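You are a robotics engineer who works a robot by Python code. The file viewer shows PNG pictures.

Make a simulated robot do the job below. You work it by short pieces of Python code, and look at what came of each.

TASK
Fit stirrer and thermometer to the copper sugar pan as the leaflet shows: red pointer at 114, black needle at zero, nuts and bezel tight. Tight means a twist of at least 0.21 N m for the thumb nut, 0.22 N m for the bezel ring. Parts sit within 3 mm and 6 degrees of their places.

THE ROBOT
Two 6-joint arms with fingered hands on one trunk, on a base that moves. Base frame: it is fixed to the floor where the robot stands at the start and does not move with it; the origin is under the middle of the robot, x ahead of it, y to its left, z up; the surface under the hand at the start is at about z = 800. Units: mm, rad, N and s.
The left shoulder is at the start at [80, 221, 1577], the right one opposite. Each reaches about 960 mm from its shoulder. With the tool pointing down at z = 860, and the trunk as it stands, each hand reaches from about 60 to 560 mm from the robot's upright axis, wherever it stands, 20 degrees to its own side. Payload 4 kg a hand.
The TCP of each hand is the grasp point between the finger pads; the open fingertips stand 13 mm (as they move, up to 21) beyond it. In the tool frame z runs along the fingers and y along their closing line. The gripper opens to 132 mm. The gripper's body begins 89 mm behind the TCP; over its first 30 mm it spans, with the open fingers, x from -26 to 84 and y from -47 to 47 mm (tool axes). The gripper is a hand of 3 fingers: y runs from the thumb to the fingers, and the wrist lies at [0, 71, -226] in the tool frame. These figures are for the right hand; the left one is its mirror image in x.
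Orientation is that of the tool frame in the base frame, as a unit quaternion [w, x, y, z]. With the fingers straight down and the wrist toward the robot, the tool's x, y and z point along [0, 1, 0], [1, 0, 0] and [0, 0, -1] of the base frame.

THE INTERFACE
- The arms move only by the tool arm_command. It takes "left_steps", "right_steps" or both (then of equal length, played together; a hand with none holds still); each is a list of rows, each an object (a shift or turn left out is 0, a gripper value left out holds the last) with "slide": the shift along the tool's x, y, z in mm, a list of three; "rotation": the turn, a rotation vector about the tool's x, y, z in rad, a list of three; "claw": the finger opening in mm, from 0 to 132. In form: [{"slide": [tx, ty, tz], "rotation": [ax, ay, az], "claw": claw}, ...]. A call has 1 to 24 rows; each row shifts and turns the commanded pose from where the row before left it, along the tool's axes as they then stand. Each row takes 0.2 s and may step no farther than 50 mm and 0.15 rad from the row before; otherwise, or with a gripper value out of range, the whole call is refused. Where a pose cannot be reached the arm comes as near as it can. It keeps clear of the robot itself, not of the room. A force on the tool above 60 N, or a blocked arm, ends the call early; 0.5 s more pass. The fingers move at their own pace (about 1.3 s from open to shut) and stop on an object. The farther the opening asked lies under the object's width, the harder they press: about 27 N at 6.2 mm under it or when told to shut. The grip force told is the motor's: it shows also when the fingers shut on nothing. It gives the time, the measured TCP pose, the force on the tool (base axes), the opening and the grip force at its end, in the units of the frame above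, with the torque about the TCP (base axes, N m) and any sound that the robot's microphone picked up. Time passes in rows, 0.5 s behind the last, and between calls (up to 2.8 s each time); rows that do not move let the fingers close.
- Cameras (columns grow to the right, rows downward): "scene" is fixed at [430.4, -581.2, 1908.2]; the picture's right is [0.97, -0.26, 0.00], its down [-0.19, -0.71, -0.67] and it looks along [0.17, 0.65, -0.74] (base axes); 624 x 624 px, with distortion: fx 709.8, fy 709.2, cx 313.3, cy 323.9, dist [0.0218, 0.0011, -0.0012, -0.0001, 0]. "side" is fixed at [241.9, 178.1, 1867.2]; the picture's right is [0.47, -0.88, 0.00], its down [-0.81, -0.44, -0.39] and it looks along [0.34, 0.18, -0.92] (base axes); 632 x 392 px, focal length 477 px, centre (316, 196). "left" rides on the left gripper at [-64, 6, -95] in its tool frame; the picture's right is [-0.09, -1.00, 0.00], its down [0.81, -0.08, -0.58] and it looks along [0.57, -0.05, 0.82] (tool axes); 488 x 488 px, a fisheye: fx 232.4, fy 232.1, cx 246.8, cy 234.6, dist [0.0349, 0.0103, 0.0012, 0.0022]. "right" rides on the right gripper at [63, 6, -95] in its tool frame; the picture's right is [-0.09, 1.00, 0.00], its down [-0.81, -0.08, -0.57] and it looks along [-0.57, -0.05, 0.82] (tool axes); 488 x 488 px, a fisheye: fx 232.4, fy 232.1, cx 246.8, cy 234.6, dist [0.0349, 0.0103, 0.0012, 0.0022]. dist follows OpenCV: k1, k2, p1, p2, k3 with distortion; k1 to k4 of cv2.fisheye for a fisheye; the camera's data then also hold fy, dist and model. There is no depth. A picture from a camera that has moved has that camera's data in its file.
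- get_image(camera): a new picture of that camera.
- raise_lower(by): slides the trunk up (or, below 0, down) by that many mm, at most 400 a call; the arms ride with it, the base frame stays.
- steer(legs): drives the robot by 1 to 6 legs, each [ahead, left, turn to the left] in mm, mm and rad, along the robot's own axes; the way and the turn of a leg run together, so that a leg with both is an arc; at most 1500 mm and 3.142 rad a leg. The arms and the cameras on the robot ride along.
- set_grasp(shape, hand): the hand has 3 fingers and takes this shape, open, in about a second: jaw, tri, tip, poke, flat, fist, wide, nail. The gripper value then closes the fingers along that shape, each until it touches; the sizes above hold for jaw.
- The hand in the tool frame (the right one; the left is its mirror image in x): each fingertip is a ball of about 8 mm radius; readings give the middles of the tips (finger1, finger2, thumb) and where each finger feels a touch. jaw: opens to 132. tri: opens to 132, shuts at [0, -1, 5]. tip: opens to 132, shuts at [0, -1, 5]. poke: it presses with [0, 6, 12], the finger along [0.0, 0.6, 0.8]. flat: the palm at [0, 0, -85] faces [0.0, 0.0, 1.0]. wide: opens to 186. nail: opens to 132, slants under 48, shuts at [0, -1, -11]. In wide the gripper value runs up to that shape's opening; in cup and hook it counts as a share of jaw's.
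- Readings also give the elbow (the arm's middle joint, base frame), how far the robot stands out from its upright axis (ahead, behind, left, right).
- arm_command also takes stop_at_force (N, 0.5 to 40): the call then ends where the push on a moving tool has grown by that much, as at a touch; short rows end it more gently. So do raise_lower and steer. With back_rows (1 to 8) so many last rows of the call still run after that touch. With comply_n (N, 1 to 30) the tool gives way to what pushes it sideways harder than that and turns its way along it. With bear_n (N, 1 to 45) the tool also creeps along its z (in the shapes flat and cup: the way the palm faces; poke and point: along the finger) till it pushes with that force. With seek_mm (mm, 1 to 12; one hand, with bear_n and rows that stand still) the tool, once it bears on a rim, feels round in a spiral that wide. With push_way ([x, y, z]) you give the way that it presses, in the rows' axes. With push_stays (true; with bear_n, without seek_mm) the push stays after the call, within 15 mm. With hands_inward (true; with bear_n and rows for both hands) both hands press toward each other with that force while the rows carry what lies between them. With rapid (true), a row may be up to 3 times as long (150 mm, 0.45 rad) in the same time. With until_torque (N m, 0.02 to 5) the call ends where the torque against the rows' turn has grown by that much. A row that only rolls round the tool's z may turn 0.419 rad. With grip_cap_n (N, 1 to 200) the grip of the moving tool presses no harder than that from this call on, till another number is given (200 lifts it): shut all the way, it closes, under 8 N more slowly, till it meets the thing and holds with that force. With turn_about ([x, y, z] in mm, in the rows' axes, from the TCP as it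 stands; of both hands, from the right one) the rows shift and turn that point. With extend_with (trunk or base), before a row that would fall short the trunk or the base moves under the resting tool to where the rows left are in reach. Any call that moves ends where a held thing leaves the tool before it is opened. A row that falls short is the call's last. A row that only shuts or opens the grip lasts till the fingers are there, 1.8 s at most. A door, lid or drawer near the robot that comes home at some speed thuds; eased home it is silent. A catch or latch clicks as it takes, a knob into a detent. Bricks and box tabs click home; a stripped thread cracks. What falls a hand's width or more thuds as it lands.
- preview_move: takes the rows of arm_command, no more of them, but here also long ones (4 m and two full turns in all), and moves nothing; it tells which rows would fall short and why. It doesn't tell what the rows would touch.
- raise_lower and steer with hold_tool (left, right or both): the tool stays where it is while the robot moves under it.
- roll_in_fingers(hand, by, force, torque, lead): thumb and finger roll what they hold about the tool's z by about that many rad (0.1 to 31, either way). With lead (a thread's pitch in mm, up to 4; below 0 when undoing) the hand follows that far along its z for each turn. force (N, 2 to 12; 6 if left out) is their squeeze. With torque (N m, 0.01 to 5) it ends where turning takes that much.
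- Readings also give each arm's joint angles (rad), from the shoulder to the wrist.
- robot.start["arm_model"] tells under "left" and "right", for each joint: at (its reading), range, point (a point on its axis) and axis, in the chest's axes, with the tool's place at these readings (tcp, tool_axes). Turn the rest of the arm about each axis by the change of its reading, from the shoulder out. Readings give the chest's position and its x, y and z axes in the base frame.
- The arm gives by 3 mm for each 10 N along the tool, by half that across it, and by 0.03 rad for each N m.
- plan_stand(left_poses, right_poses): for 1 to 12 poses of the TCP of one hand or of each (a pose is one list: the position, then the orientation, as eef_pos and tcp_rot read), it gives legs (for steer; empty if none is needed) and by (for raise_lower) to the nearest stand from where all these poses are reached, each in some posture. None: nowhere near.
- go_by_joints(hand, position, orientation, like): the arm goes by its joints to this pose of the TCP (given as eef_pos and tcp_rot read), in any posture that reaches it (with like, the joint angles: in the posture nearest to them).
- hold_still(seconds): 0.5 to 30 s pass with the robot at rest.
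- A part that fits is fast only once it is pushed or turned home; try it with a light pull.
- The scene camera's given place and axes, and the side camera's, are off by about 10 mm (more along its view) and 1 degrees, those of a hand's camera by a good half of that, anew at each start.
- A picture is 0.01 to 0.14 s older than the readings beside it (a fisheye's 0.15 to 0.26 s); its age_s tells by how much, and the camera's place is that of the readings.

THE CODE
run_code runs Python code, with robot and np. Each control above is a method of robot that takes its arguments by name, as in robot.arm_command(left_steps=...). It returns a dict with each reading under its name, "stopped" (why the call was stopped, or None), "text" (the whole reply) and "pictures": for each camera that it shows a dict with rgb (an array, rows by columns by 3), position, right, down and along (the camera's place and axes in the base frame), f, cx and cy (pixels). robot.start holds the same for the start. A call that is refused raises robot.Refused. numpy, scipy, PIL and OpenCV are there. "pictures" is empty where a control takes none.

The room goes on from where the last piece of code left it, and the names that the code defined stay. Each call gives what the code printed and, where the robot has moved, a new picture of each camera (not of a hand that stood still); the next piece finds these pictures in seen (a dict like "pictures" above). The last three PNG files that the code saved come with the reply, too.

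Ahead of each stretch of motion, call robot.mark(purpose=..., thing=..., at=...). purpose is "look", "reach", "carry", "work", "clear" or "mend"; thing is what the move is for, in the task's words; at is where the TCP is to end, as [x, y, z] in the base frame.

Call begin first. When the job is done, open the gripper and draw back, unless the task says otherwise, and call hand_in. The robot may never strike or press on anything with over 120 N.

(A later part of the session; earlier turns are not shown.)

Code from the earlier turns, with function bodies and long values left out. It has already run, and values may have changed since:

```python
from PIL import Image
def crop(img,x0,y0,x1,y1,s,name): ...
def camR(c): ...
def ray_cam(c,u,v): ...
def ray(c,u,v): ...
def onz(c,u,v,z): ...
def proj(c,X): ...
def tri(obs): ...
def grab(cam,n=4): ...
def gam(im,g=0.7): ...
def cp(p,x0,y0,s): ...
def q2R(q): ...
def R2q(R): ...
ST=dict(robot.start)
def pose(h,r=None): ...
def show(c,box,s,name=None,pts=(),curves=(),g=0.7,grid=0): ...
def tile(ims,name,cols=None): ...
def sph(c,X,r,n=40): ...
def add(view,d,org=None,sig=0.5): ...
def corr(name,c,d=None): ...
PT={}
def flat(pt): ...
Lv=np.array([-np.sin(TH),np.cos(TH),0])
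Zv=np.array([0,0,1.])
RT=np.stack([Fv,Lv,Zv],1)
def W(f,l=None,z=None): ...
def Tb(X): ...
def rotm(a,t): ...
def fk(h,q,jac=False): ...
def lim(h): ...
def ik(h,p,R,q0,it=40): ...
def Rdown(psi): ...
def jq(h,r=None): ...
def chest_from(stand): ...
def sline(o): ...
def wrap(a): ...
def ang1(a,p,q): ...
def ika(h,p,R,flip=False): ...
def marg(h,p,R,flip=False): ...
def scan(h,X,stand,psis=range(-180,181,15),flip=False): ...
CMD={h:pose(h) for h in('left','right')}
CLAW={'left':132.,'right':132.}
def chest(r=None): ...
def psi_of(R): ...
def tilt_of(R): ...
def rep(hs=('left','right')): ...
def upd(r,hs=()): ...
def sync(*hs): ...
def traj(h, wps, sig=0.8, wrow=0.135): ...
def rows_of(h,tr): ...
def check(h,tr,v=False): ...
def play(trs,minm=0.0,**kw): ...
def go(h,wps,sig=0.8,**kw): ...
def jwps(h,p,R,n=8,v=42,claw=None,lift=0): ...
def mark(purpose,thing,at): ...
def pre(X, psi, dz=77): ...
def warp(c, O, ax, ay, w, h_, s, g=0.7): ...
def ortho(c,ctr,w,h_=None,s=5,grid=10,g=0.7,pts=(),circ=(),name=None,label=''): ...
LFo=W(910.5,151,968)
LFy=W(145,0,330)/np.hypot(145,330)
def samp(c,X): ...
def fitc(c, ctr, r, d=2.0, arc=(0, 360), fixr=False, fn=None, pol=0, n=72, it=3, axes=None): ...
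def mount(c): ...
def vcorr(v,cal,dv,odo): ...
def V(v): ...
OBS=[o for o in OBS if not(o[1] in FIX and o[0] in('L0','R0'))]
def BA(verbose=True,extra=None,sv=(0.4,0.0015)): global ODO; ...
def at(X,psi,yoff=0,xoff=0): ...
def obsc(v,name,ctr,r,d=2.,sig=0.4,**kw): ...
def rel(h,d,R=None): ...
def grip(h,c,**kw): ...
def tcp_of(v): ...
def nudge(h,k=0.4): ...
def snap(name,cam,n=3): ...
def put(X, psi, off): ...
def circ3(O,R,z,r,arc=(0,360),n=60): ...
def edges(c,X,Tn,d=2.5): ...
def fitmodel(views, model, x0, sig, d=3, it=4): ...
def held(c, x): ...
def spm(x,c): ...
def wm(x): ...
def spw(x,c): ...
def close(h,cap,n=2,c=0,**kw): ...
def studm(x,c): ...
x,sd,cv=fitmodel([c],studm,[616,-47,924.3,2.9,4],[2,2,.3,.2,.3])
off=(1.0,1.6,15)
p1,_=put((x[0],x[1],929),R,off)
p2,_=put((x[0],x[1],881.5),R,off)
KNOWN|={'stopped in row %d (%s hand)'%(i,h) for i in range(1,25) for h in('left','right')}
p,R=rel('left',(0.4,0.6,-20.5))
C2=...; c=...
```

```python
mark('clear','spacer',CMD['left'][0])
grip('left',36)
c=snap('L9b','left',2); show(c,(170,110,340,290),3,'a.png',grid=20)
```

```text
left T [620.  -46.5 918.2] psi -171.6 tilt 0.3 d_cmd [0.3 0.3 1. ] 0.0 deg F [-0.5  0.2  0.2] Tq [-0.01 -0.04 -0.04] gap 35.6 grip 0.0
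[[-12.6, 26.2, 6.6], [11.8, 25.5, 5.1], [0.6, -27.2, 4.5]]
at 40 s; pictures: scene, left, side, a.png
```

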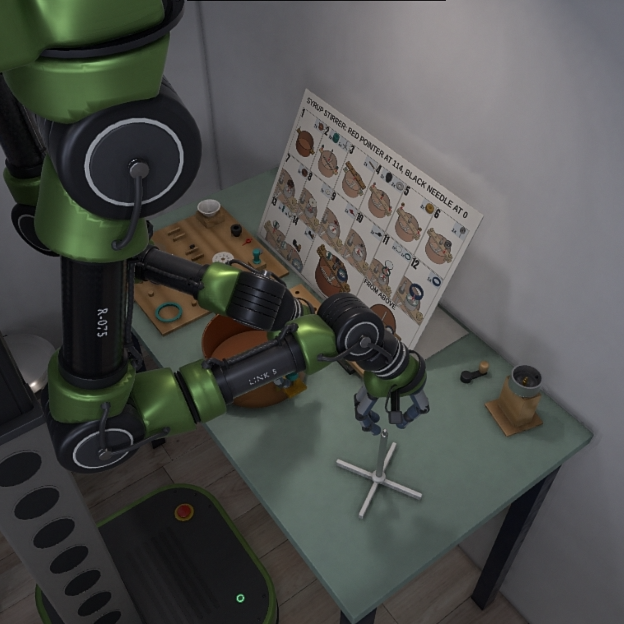

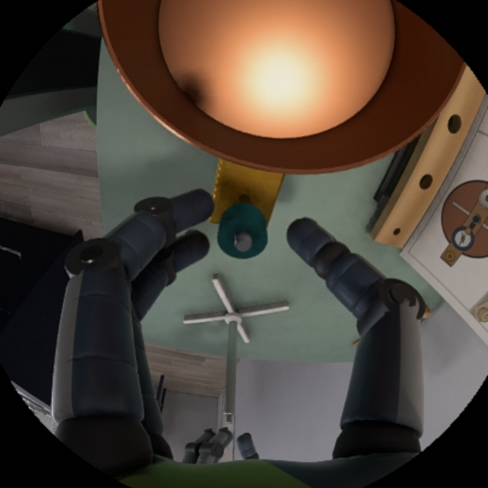

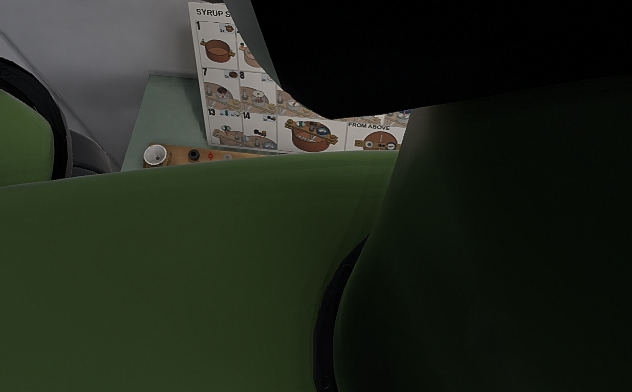

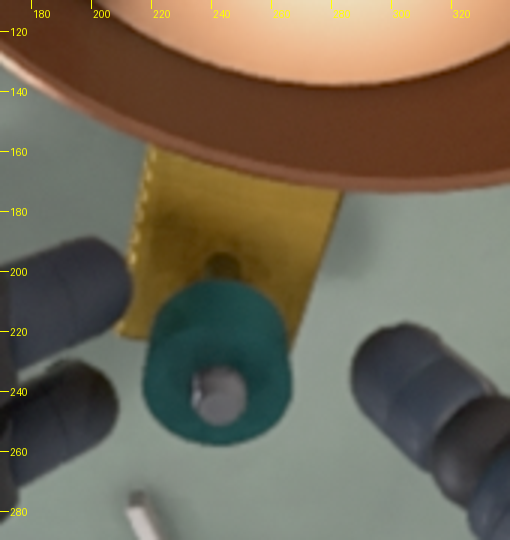

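```python
c=snap('L9b','left',5)
def spm2(x,c):
    O,R=held(c,x); return [circ3(O,R,0,4.35,[(50,200)],n=30),circ3(O,R,0,12,(-110,110)),circ3(O,R,14,12,(120,240))]
x,sd,cv=fitmodel([c],spm2,[2,2.5,1,0,0],[3,3,2,4,4]); O,R=held(c,x); print(x,sd,Tb(O),Tb(O+R[:,2]*14))
X,r,e,ok=fitc(c,Tb(onz(c,242.5,241,924.5)),3.1,1.); print(X,r,e, Tb(onz(c,244,200,878.5)))
a=show(c,(210,185,275,265),10,g=0.45,curves=cv[0]); b=show(V('L6'),(215,195,280,280),10,g=0.45); d=show(V('L8'),(215,140,280,220),10,g=0.6); tile([a,b,d],'a.png')
```

```text
[ 2.46  2.93 -0.51 -0.09 -0.5 ] [0.23 0.07 0.27 0.73 0.85] [617.18 -49.61 917.73] [617.11 -49.55 903.73]
[616.78 -46.18 924.5 ] 4.5152893379163315 0.29424613928581467 [617.43 -48.52 878.5 ]
at 40 s; pictures: a.png
```

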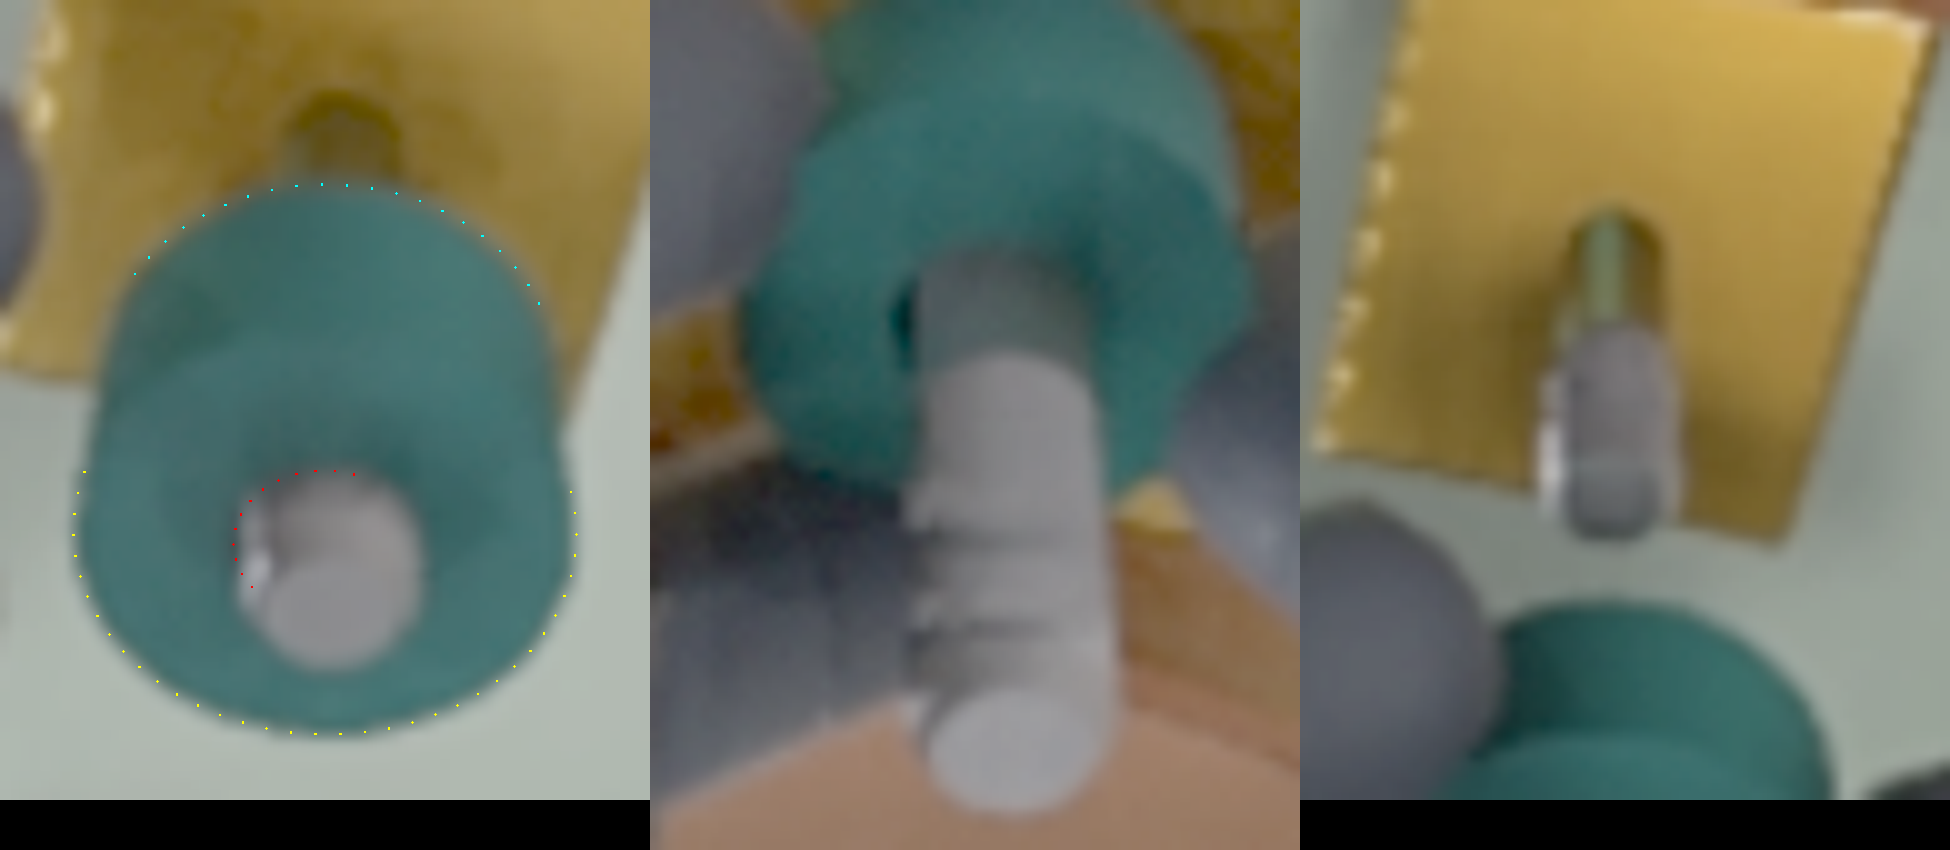

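```python
print(Tb(onz(c,243,246.2,924.5)))
p,R=put((617.2,-49.6,917.7),CMD['left'][1],(0,1.2,-0.5)); mark('mend','spacer',p-Zv*22)
go('left',[(p,R,6)],sig=0.3)
close('left',8)
p1,R=rel('left',(0.2,1.1,0.3)); p2=p1-Zv*22.5
r=go('left',[(p1,R,2),(p2,R,8)],sig=0.3,stop_at_force=6)
```

```text
[617.49 -48.49 924.5 ]
left T [616.4 -50.3 915.7] psi -171.6 tilt 0.3 d_cmd [-2.  -0.8 -1.5] 0.0 deg F [ 0.3 -0.2  1. ] Tq [ 0.01  0.02 -0.02] gap 36.0 grip 0.1
left T [616.2 -50.3 916. ] psi -171.6 tilt 0.3 d_cmd [-2.2 -0.9 -1.2] 0.0 deg F [-1.8  0.4  0.2] Tq [ 0.02 -0.01  0.01] gap 17.0 grip 5.5
[[-12.3, 14.9, 5.2], [12.1, 11.9, 5.4], [0.5, -19.7, 3.3]] [[-6.8, 9.7, 4.4], [7.2, 7.0, 5.2], [-0.4, -12.9, 4.0]]
left T [617.5 -49.2 893.1] psi -171.6 tilt 0.3 d_cmd [-1.1 -0.9 -1.9] 0.0 deg F [-0.1 -0.6 -0.2] Tq [-0.01  0.04  0.01] gap 15.7 grip 5.2
at 44 s; pictures: scene, left, side
```

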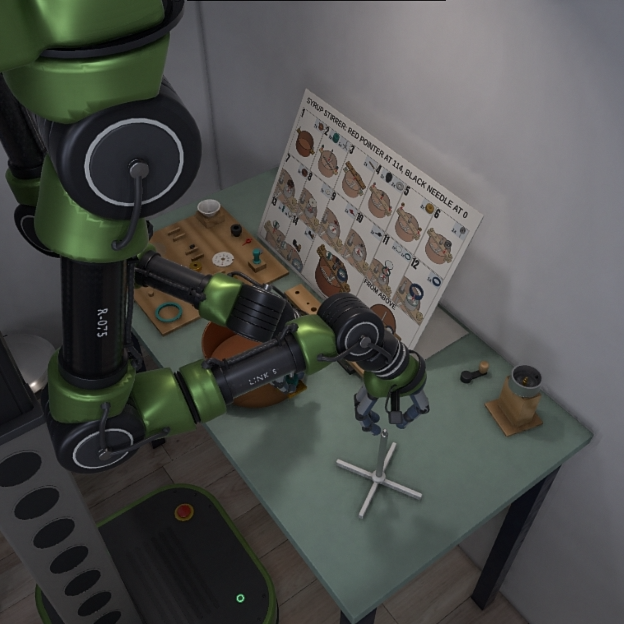

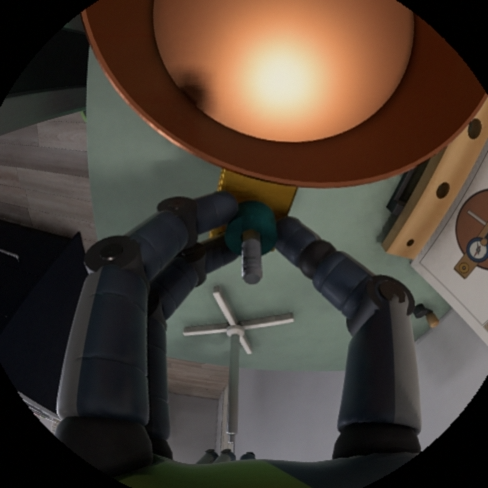

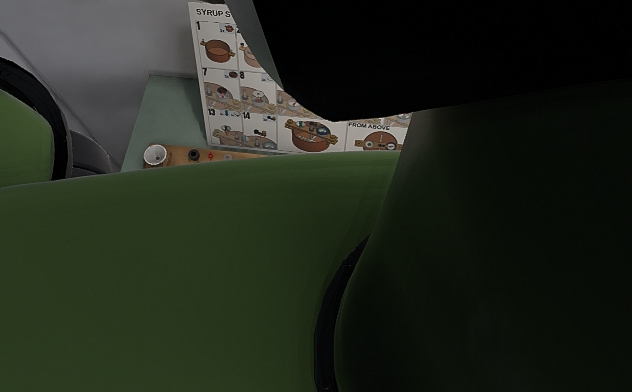

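```python
nudge('left',0.5)
p0,R0_=CMD['left']; mark('clear','spacer',W(660,345,920))
grip('left',36)
go('left',[(p0+Zv*58,R0_,28,38),(W(635,60,975),Rdown(-168),44),(W(655,270,965),Rdown(-165),44),(W(660,345,920),Rdown(-163),30,45)])
nudge('left'); c=snap('L10','left'); C2=snap('C2','scene',2)
a=show(C2,(190,270,320,410),5);b=show(c,(200,200,300,380),4,pts=[proj(c,PT[k]) for k in PT]);tile([a,b],'a.png')
Image.fromarray(warp(V('L8'),LFo-LFy*105-Lv*150,-Lv,LFy,220,150,5,0.6)).save('b.png')
```

```text
left T [617.4 -49.  892.9] psi -171.6 tilt 0.3 d_cmd [-0.6 -0.2 -1.1] 0.0 deg F [-0.2  0.5 -0.3] Tq [-0.02  0.01  0.  ] gap 36.3 grip 0.0
[[-11.4, 26.3, 5.0], [11.5, 26.2, 5.3], [-0.5, -26.9, 3.5]]
[618. -49. 899.] -172 0 0.78 [-1.01 -0.01  1.46 -0.67 -1.22 -1.81]
[618. -49. 916.] -172 0 0.74 [-1.01 -0.02  1.52 -0.66 -1.26 -1.84]
[619. -42. 939.] -171 0 0.69 [-1.   -0.04  1.61 -0.65 -1.31 -1.89]
[623. -19. 956.] -171 0 0.67 [-0.96 -0.09  1.71 -0.64 -1.34 -1.95]
[629.  20. 966.] -169 0 0.68 [-0.88 -0.16  1.81 -0.62 -1.33 -2.01]
[635.  63. 972.] -168 0 0.67 [-0.78 -0.23  1.89 -0.59 -1.29 -2.09]
[639. 106. 973.] -167 0 0.62 [-0.66 -0.29  1.95 -0.56 -1.22 -2.18]
[644. 149. 971.] -167 0 0.58 [-0.51 -0.35  1.98 -0.5  -1.14 -2.29]
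[648. 193. 969.] -166 0 0.56 [-0.35 -0.39  2.01 -0.43 -1.06 -2.44]
[652. 235. 966.] -165 0 0.39 [-0.17 -0.4   2.01 -0.33 -0.98 -2.61]
[655. 272. 959.] -165 0 0.22 [-0.01 -0.4   1.99 -0.23 -0.92 -2.78]
[657. 301. 946.] -164 0 0.10 [ 0.11 -0.39  1.94 -0.15 -0.87 -2.91]
[659. 325. 932.] -164 0 -0.01 [ 0.2  -0.37  1.89 -0.08 -0.82 -3.01]
[660. 340. 923.] -163 0 -0.08 [ 0.26 -0.36  1.85 -0.04 -0.8  -3.08]
[660. 345. 920.] -163 0 -0.10 [ 0.28 -0.35  1.84 -0.02 -0.79 -3.1 ]
Traceback (most recent call last):
  File "code32", line 5, in <module>
    go('left',[(p0+Zv*58,R0_,28,38),(W(635,60,975),Rdown(-168),44),(W(655,270,965),Rdown(-165),44),(W(660,345,920),Rdown(-163),30,45)])
    ~~^^^^^^^^^^^^^^^^^^^^^^^^^^^^^^^^^^^^^^^^^^^^^^^^^^^^^^^^^^^^^^^^^^^^^^^^^^^^^^^^^^^^^^^^^^^^^^^^^^^^^^^^^^^^^^^^^^^^^^^^^^^^^^^^^
  File "code9", line 66, in go
    def go(h,wps,sig=0.8,**kw): return play({h:traj(h,wps,sig)},**kw)
                                       ~~~~^^^^^^^^^^^^^^^^^^^^^^^^^^
  File "code9", line 58, in play
    if m<minm: check(h,trs[h],True); raise Exception('margin %s %.2f'%(h,m))
                                     ^^^^^^^^^^^^^^^^^^^^^^^^^^^^^^^^^^^^^^^
Exception: margin left -0.10
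at 45 s; pictures: scene, left, side
```

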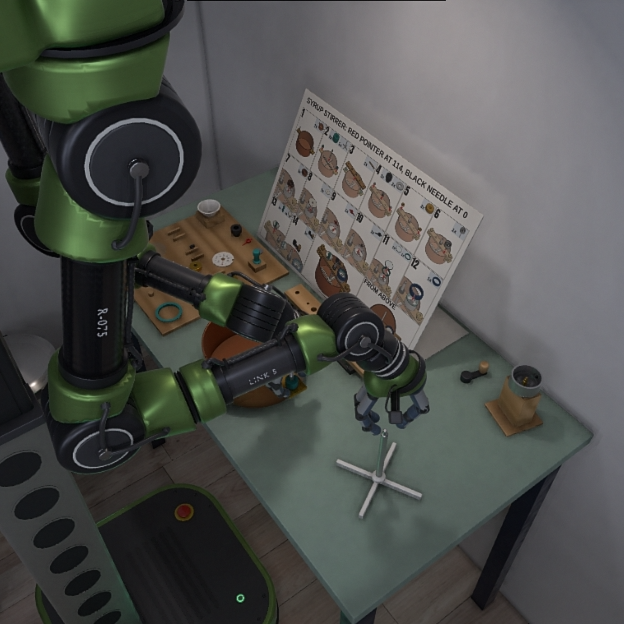

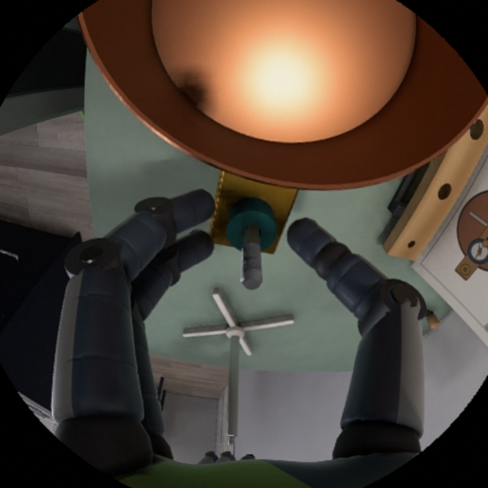

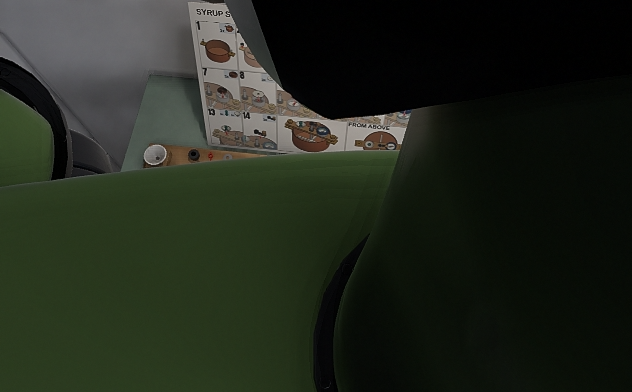

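```python
c=snap('R4','right',2); X,r,e,ok=fitc(c,Tb(PT['shaft']),2.5,1.2); print(X,r,e); print(fitc(c,(X[0],X[1],946.5),4.8,1.2))
p0,R0_=CMD['left']
pr,Rr=put((X[0],X[1],927),CMD['right'][1],(5,0.5,0))
tl=traj('left',[(p0+Zv*58,R0_,28,38),(W(625,60,975),Rdown(-165),44),(W(605,270,965),Rdown(-145),44),(W(595,335,925),Rdown(-138),30,45)])
tr=traj('right',[(pr+Zv*45,Rr,8),(pr,Rr,12)])
mark('reach','stirrer paddle',pr)
play({'left':tl,'right':[(CMD['right'][0],CMD['right'][1],CLAW['right'])]*(len(tl)-len(tr))+tr})
nudge('left'); c=snap('L10','left'); C2=snap('C2','scene',2); R5=snap('R5','right',2)
a=show(C2,(190,270,320,410),4.5);b=show(c,(150,200,290,350),4.2,pts=[proj(c,PT[k]) for k in PT]); d=show(R5,(190,150,330,300),4.2);tile([a,b,d],'a.png')
Image.fromarray(warp(V('L8'),LFo-LFy*105-Lv*150,-Lv,LFy,220,150,4,0.6)).save('b.png')
```

```text
[ 649.37 -260.95  959.15] 2.306808511233962 0.12037429393996468
(array([ 649.35, -260.87,  946.5 ]), np.float64(5.061720949163618), 0.3479785564055454, np.float64(1.0))
left T [596.2 333.9 925.5] psi -138.1 tilt 0.3 d_cmd [ 1.2 -1.1  0.5] 0.3 deg F [-0.5  0.3 -0.2] Tq [ 0.02  0.03 -0.01] gap 44.6 grip 0.0
right T [ 652.9 -258.4  929.5] psi 145.1 tilt 0.1 d_cmd [ 0.3 -1.3  2.5] 0.1 deg F [0.3 0.6 0.2] Tq [-0.01 -0.03 -0.01] gap 22.3 grip 0.1
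at 49 s; pictures: scene, right, left, side, a.png, b.png
```

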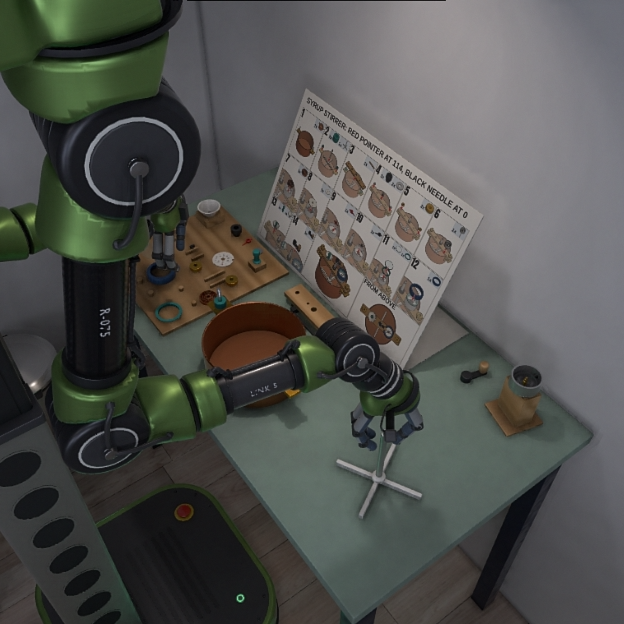

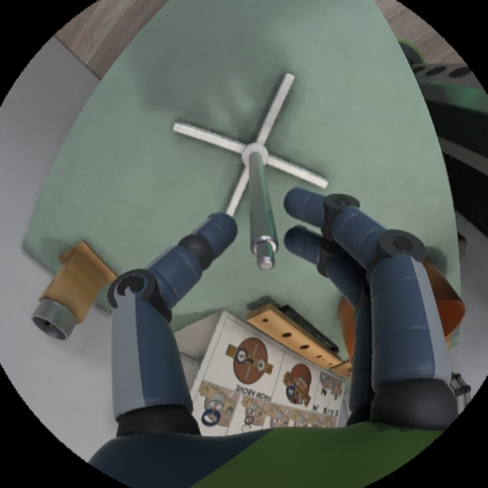

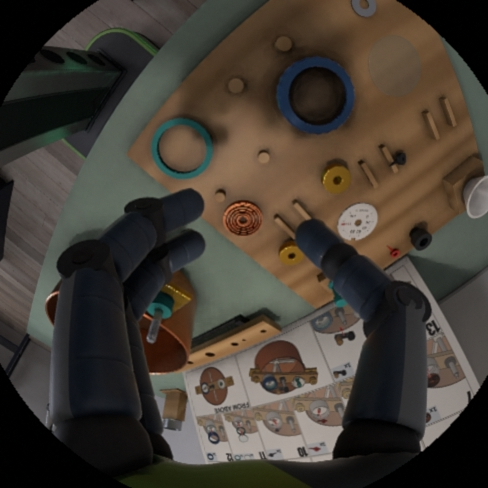

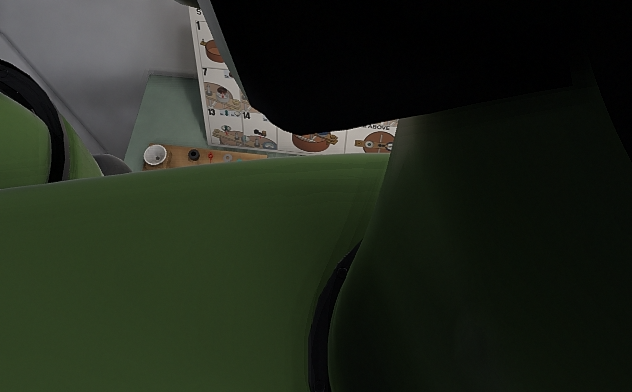

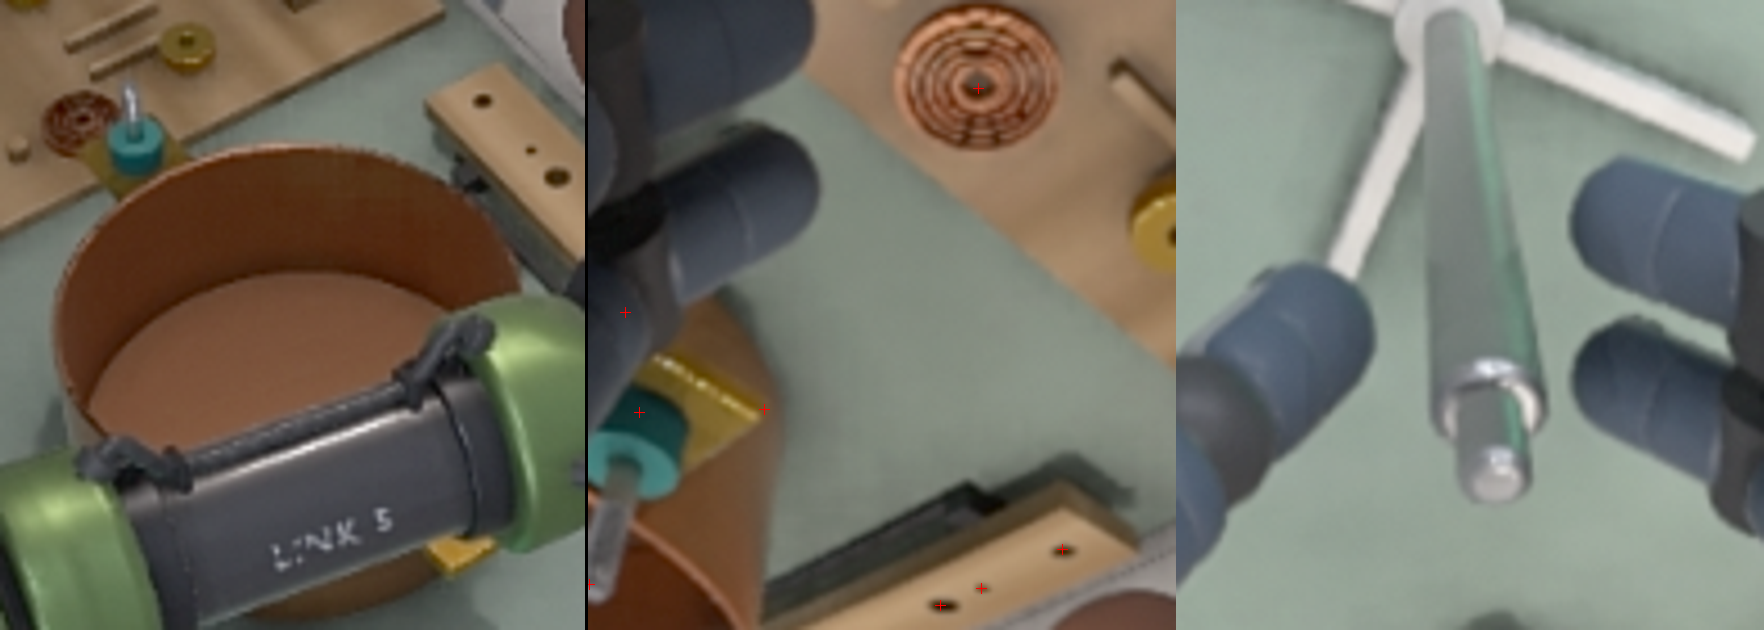

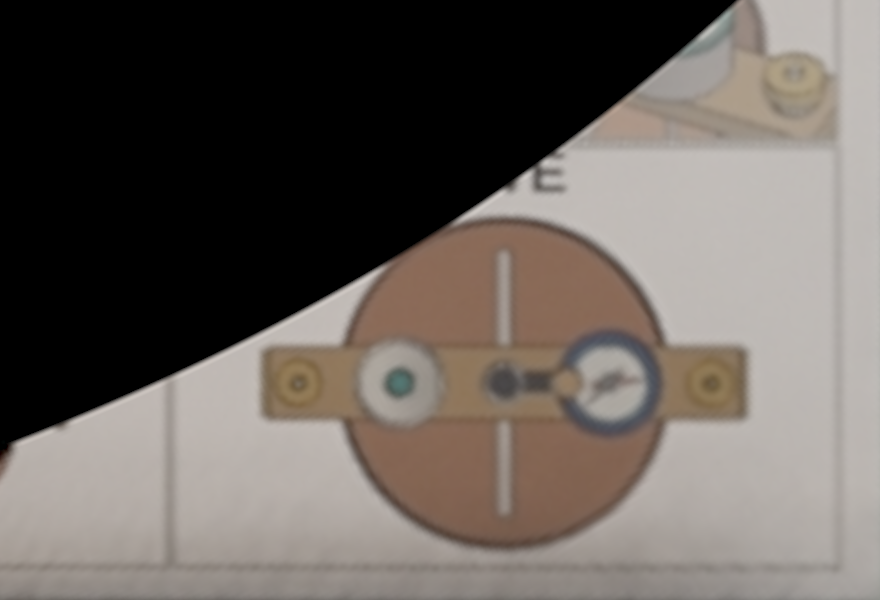

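```python
close('right',15,n=3)
c=snap('R6','right',2); p,R=CMD['right']
a=show(R5,(160,60,350,290),3.6,grid=20,pts=[proj(R5,PT[k]) for k in PT]); b=show(c,(190,150,330,300),5.5,curves=[sph(c,p+R@np.array(t),8) for t in ST['right_fingertips']]); tile([a,b],'a.png')
```

```text
right T [ 652.5 -258.8  928.1] psi 145.1 tilt 0.1 d_cmd [-0.2 -1.6  1.1] 0.1 deg F [ 0.4 -0.7  0. ] Tq [0.01 0.01 0.  ] gap 1.6 grip 6.8
[[12.6, 11.0, 5.5], [-11.6, 3.0, 2.8], [0.1, -10.2, 4.1]] [[7.9, 6.6, 5.8], None, [1.2, -3.4, 4.4]]
at 51 s; pictures: scene, right, side, a.png
```

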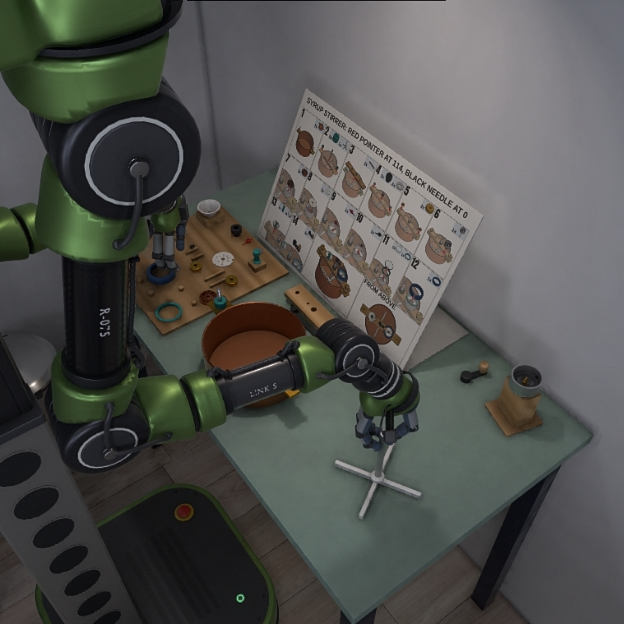

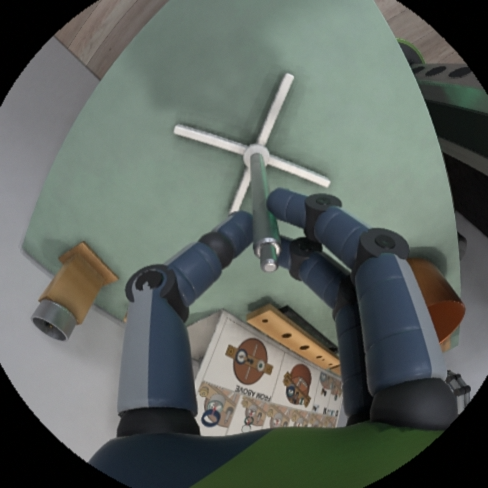

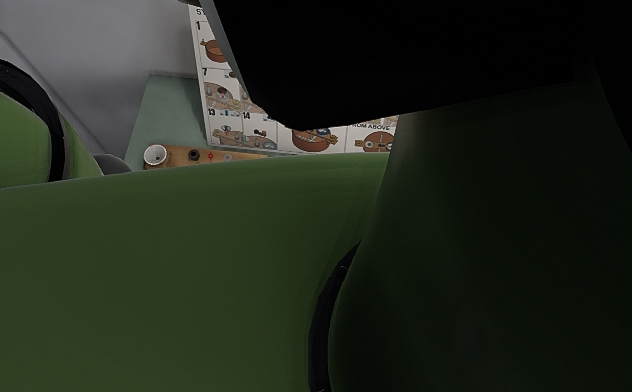

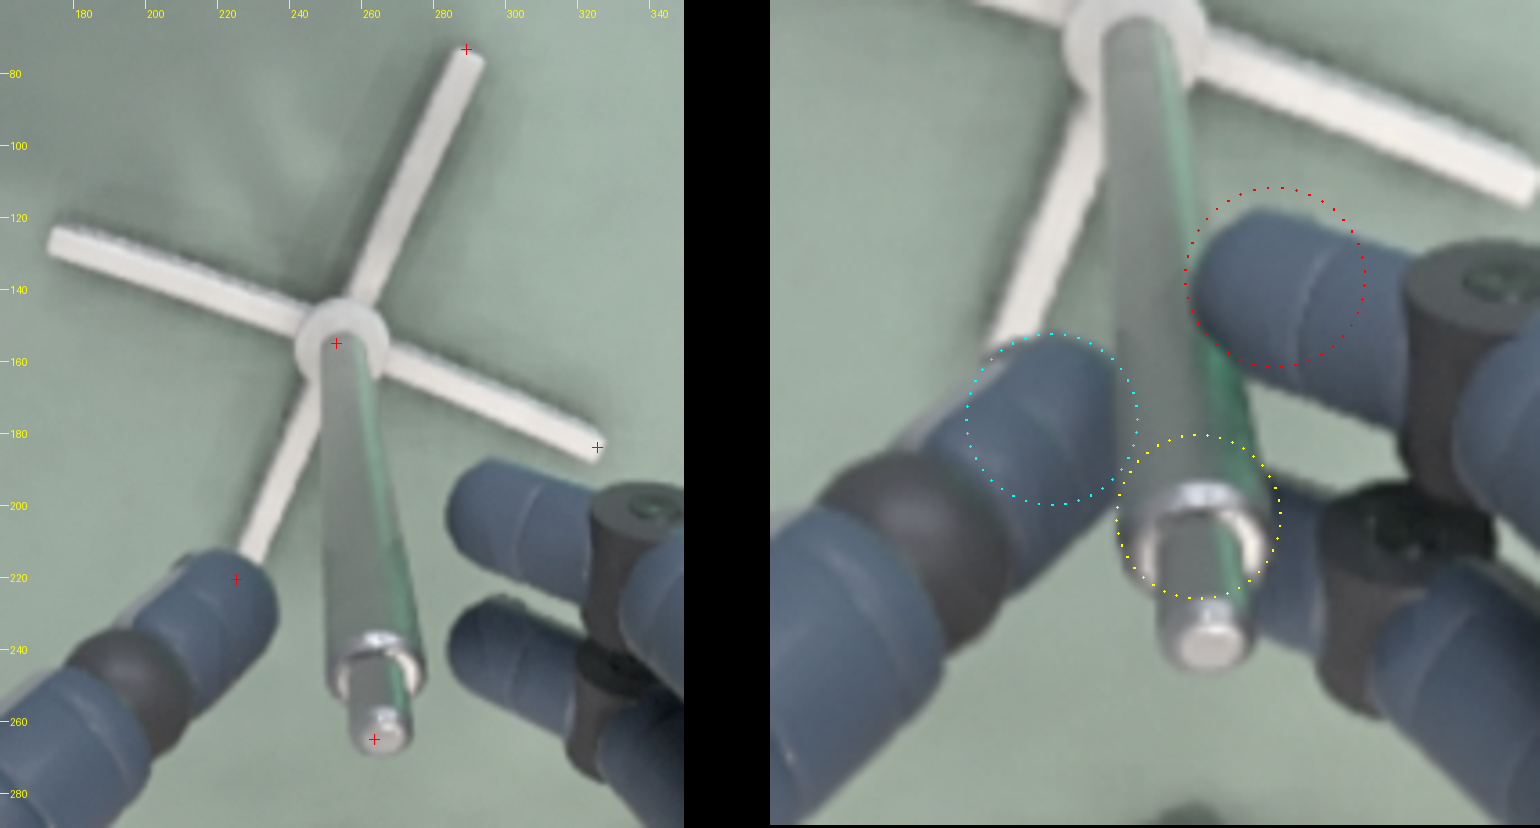

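```python
add('R5',dict(padA=(326.3,184.6),padB=(226.5,220),padC=(290.5,73.3),hub=(254.7,155.5),shaft=(265.3,264.5)),sig=0.8); OBS[:]=[o for o in OBS if not(o[0]=='R5' and o[1]=='padB')]
p0,R0_=CMD['right']; off=(4.6,1.6,0)
pe,Re=put((617.5,77,945),116.7,off); mark('carry','stirrer paddle',pe-Zv*15)
wp=[(p0+Zv*25,R0_,15),(p0+W(-3,25,135),Rdown(148),35),(W(630,-100,1075),Rdown(150),40),(put((617.5,60,1070),145,off)[0],Rdown(145),36),(put((617.5,77,1020),138,off)[0],Rdown(138),25),(pe,Re,22)]
tr=traj('right',wp); print(len(tr),check('right',tr,True))
```

```text
[ 653. -257.  930.] 145 0 0.47 [ 0.14 -0.35  1.87 -0.38 -0.91 -2.54]
[ 653. -257.  939.] 145 0 0.45 [ 0.13 -0.35  1.9  -0.37 -0.94 -2.55]
[ 652. -255.  959.] 145 0 0.43 [ 0.13 -0.36  1.96 -0.36 -0.99 -2.57]
[ 652. -249.  987.] 146 0 0.41 [ 0.11 -0.37  2.05 -0.35 -1.07 -2.59]
[ 651. -241. 1021.] 147 0 0.39 [ 0.08 -0.37  2.15 -0.34 -1.16 -2.62]
[ 649. -227. 1049.] 148 0 0.34 [ 0.03 -0.37  2.23 -0.35 -1.25 -2.61]
[ 645. -200. 1063.] 148 0 0.29 [-0.09 -0.37  2.28 -0.4  -1.33 -2.53]
[ 639. -162. 1069.] 149 0 0.28 [-0.24 -0.37  2.29 -0.48 -1.4  -2.41]
[ 634. -123. 1072.] 149 0 0.28 [-0.41 -0.35  2.28 -0.54 -1.49 -2.29]
[ 630.  -86. 1074.] 149 0 0.31 [-0.55 -0.31  2.26 -0.6  -1.57 -2.19]
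[ 627.  -50. 1073.] 148 0 0.35 [-0.67 -0.25  2.21 -0.65 -1.65 -2.09]
[ 625.  -14. 1072.] 147 0 0.28 [-0.77 -0.19  2.15 -0.68 -1.73 -2.01]
[ 624.   21. 1071.] 146 0 0.22 [-0.85 -0.12  2.09 -0.71 -1.79 -1.93]
[ 622.   51. 1065.] 145 0 0.18 [-0.91 -0.06  2.01 -0.73 -1.83 -1.86]
[ 622.   68. 1049.] 142 0 0.17 [-0.94 -0.03  1.93 -0.73 -1.84 -1.77]
[ 622.   76. 1027.] 138 0 0.17 [-0.95 -0.01  1.84 -0.72 -1.83 -1.67]
[ 622.   78. 1004.] 133 0 0.17 [-0.96  0.    1.76 -0.71 -1.84 -1.55]
[622.  78. 982.] 127 0 0.15 [-0.95  0.02  1.68 -0.7  -1.86 -1.43]
[622.  78. 962.] 122 0 0.14 [-0.94  0.04  1.6  -0.67 -1.87 -1.31]
[622.  78. 949.] 118 0 0.14 [-0.94  0.05  1.54 -0.65 -1.87 -1.24]
[622.  78. 945.] 117 0 0.13 [-0.94  0.06  1.53 -0.65 -1.87 -1.22]
21 0.13435924551081868
at 51 s; pictures: none, as the robot has not moved
```

```python
t=robot.preview_move(right_steps=rows_of('right',tr))['text']; print(t)
if 'every row' in t:
    play({'right':tr}); nudge('right'); print(ST['right_fingertips'],ST['right_touch'])
    c=snap('R7','right',3); show(c,(90,20,420,330),3.5,'a.png',grid=20,pts=[proj(c,PT[k]) for k in PT]+[proj(c,W(617.5,77,833))],curves=[proj(c,circ3(W(617.7,76.7,885),RT,0,99,n=120)[0])])
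```

```text
every row is in reach
right fingertips at the last pose, as now bent (base frame): [[532.0, 303.0, 940.0], [554.0, 316.0, 943.0], [556.0, 298.0, 942.0]]
right T [622.7  78.  945.6] psi 116.9 tilt 0.0 d_cmd [0.3 0.4 0.6] 0.2 deg F [ 0.8  0.4 -1.4] Tq [-0.01  0.    0.01] gap 1.0 grip 15.4
[[12.6, 11.0, 5.5], [-12.2, -0.3, 1.0], [-0.5, -8.9, 3.1]] [[7.7, 6.9, 5.6], None, [0.6, -3.2, 4.0]]
at 56 s; pictures: scene, right, side, a.png
```

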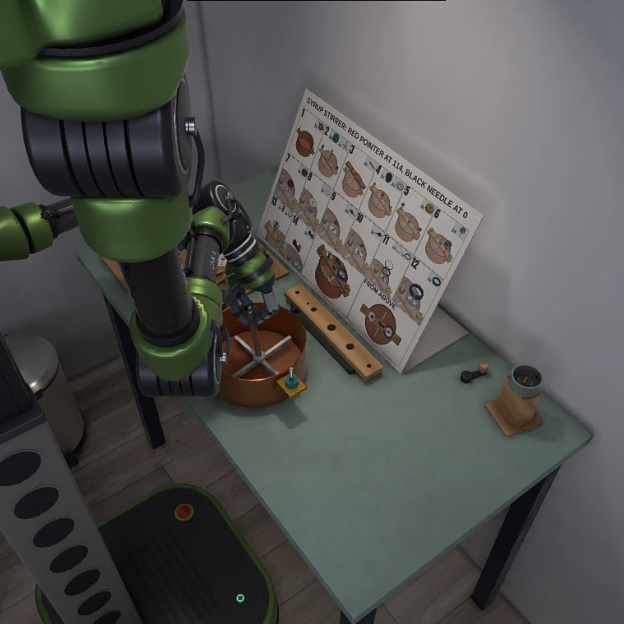

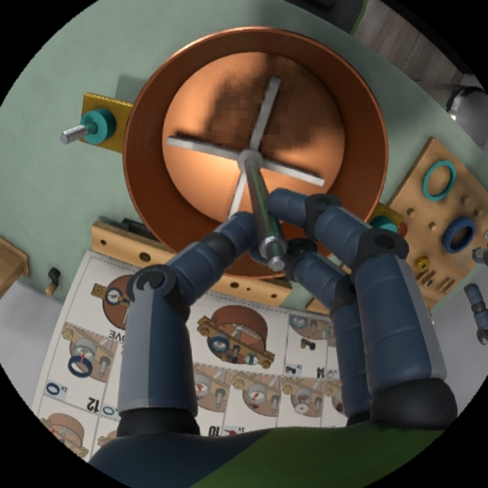

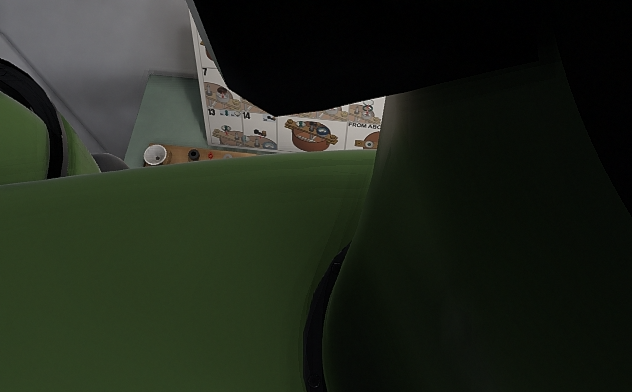

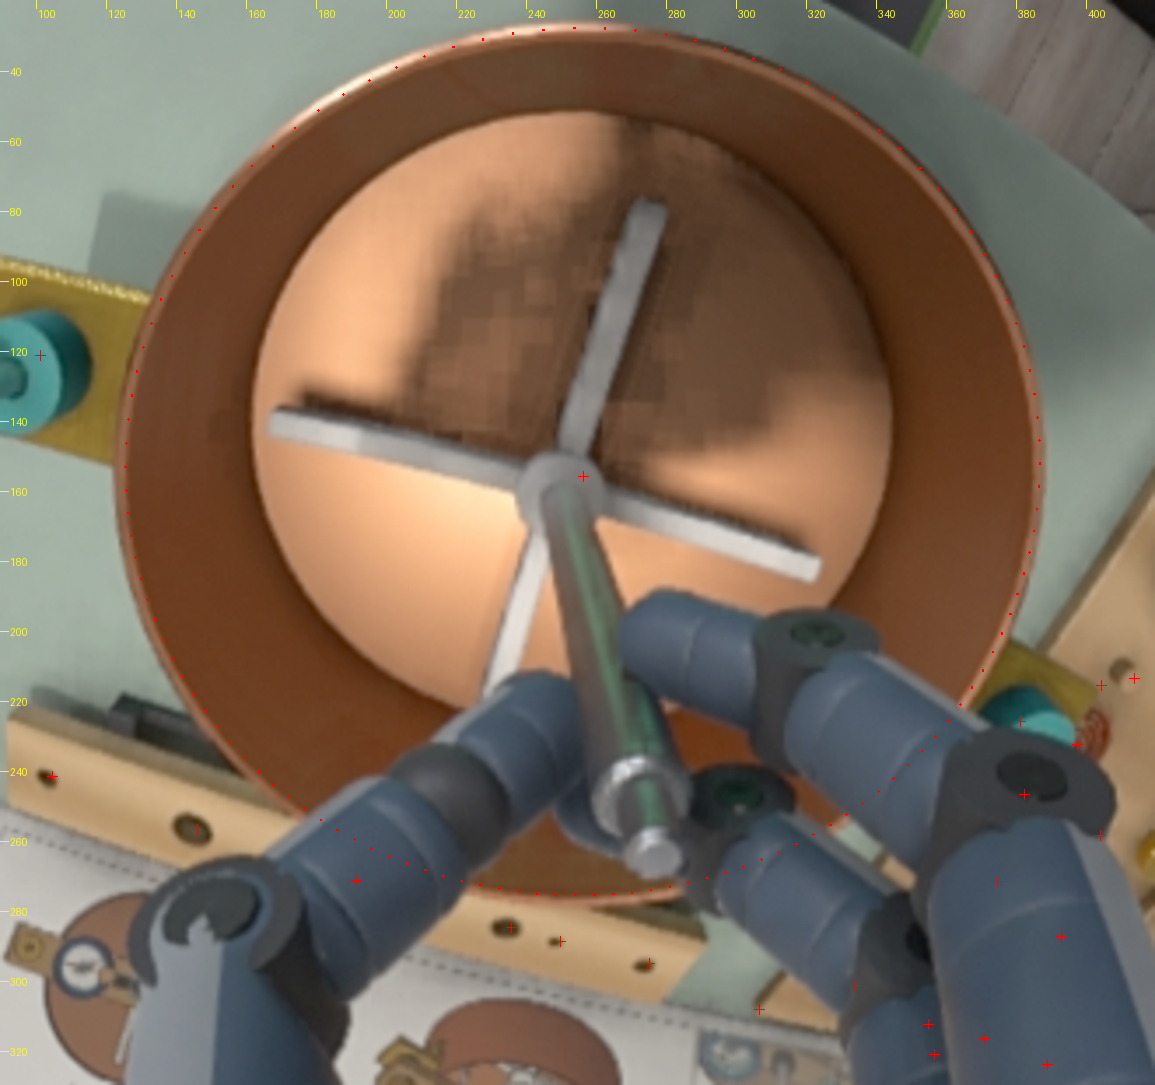

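```python
c=V('R7')
def panm(x,c): O=W(x[:3]); return [circ3(O,RT,0,x[3],[(95,300)],n=90),circ3(O,RT,-x[5],x[4],[(75,320)],n=90)]
x,sd,cv=fitmodel([c],panm,[617.5,76.7,885,100.5,96,82],[3,3,.7,2,2,4]); print(x,sd); xp=x.copy()
zt=CMD['right'][0][2]; dz=zt-927
hub=fitc(c,Tb(onz(c,250,161,815.5+dz)),11,2); print(hub)
E=[Tb(onz(c,*uv,809+dz)) for uv in[(166.5,141.3),(323.6,182.8),(276.7,77.6)]]; print(E,np.degrees(np.arctan2(*(E[1]-E[0])[1::-1])),np.degrees(np.arctan2(*((E[0]+E[1])/2-E[2])[1::-1])),(E[0]+E[1])/2)
print(Tb(onz(c,276.3,264.5,959+dz)))
Image.fromarray(warp(c,LFo-LFy*55-Lv*20,-Lv,LFy,500,250,3.2,0.7)).save('b.png')
```

```text
[620.47  76.52 885.45 101.21  99.32  86.81] [0.29 0.17 0.66 0.45 0.54 1.03]
(array([624.71,  73.5 , 833.74]), np.float64(12.076191197786018), 0.33719313811625695, np.float64(1.0))
[array([634.4 ,  -6.86, 827.24]), array([617.47, 151.62, 827.24]), array([546.05,  66.4 , 827.24])] 96.0961148557621 4.282746307097601 [625.94  72.38 827.24]
[615.7   79.49 977.24]
at 56 s; pictures: b.png
```

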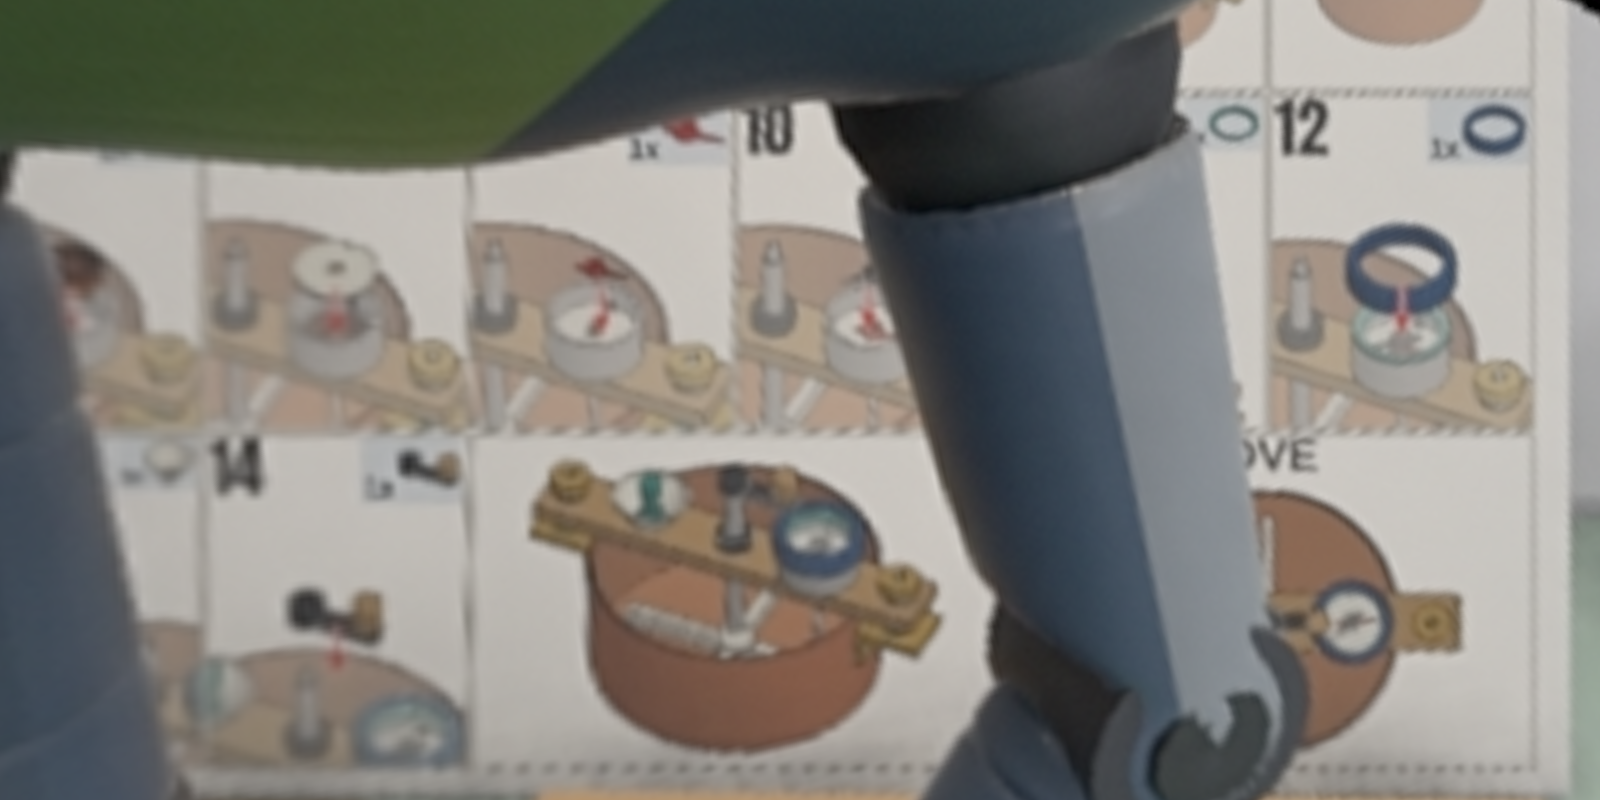

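```python
def align(a,b):
    a=a/np.linalg.norm(a);b=b/np.linalg.norm(b);v=np.cross(a,b);s=np.linalg.norm(v)
    return np.eye(3) if s<1e-9 else rotm(v/s,np.arctan2(s,a@b))
p0,R0_=CMD['right']; H=W(624.9,73.3,833.7); D=rotm(Zv,np.radians(-5.7))@align(W(-9,6,143.5),Zv)
tgt=W(619.6,76.2,824); p1=tgt+D@(p0-H); R1=D@R0_
go('right',[(p1,R1,5)],sig=0.4)
c=snap('R8','right',2)
x,sd,cv=fitmodel([c],panm,[620,76.5,886,100.5,97,85],[3,3,.7,2,2,4]); print(x)
hub=fitc(c,Tb(tgt),12,2); print(hub); print(Tb(onz(c,276.3,264.5,967.5)))
r=go('right',[(p1-Zv*12,R1,4)],sig=0.3,stop_at_force=3)
```

```text
right T [623.6  76.  936.2] psi 111.1 tilt 4.4 d_cmd [-0.5  0.5  0.6] 0.3 deg F [ 0.2 -0.5 -3. ] Tq [-0.02 -0.01 -0.01] gap 0.3 grip 15.1
[620.57  76.81 886.3  101.3   99.22  87.19]
(array([619.78,  76.13, 824.  ]), np.float64(12.07541831995649), 0.26248131836352706, np.float64(0.9861111111111112))
[619.79  76.62 967.5 ]
STOPPED: stopped in row 4 (right hand): the force on the tool changed by as much as was asked; the commanded pose now lies on the row's line, as far along as the tool got
right T [622.9  75.8 932.6] psi 111.1 tilt 4.4 d_cmd [0. 0. 0.] 0.0 deg F [-0.8  0.2 -0.9] Tq [-0.02 -0.03 -0.01] gap 1.1 grip 15.1
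at 58 s; pictures: scene, right, side
```

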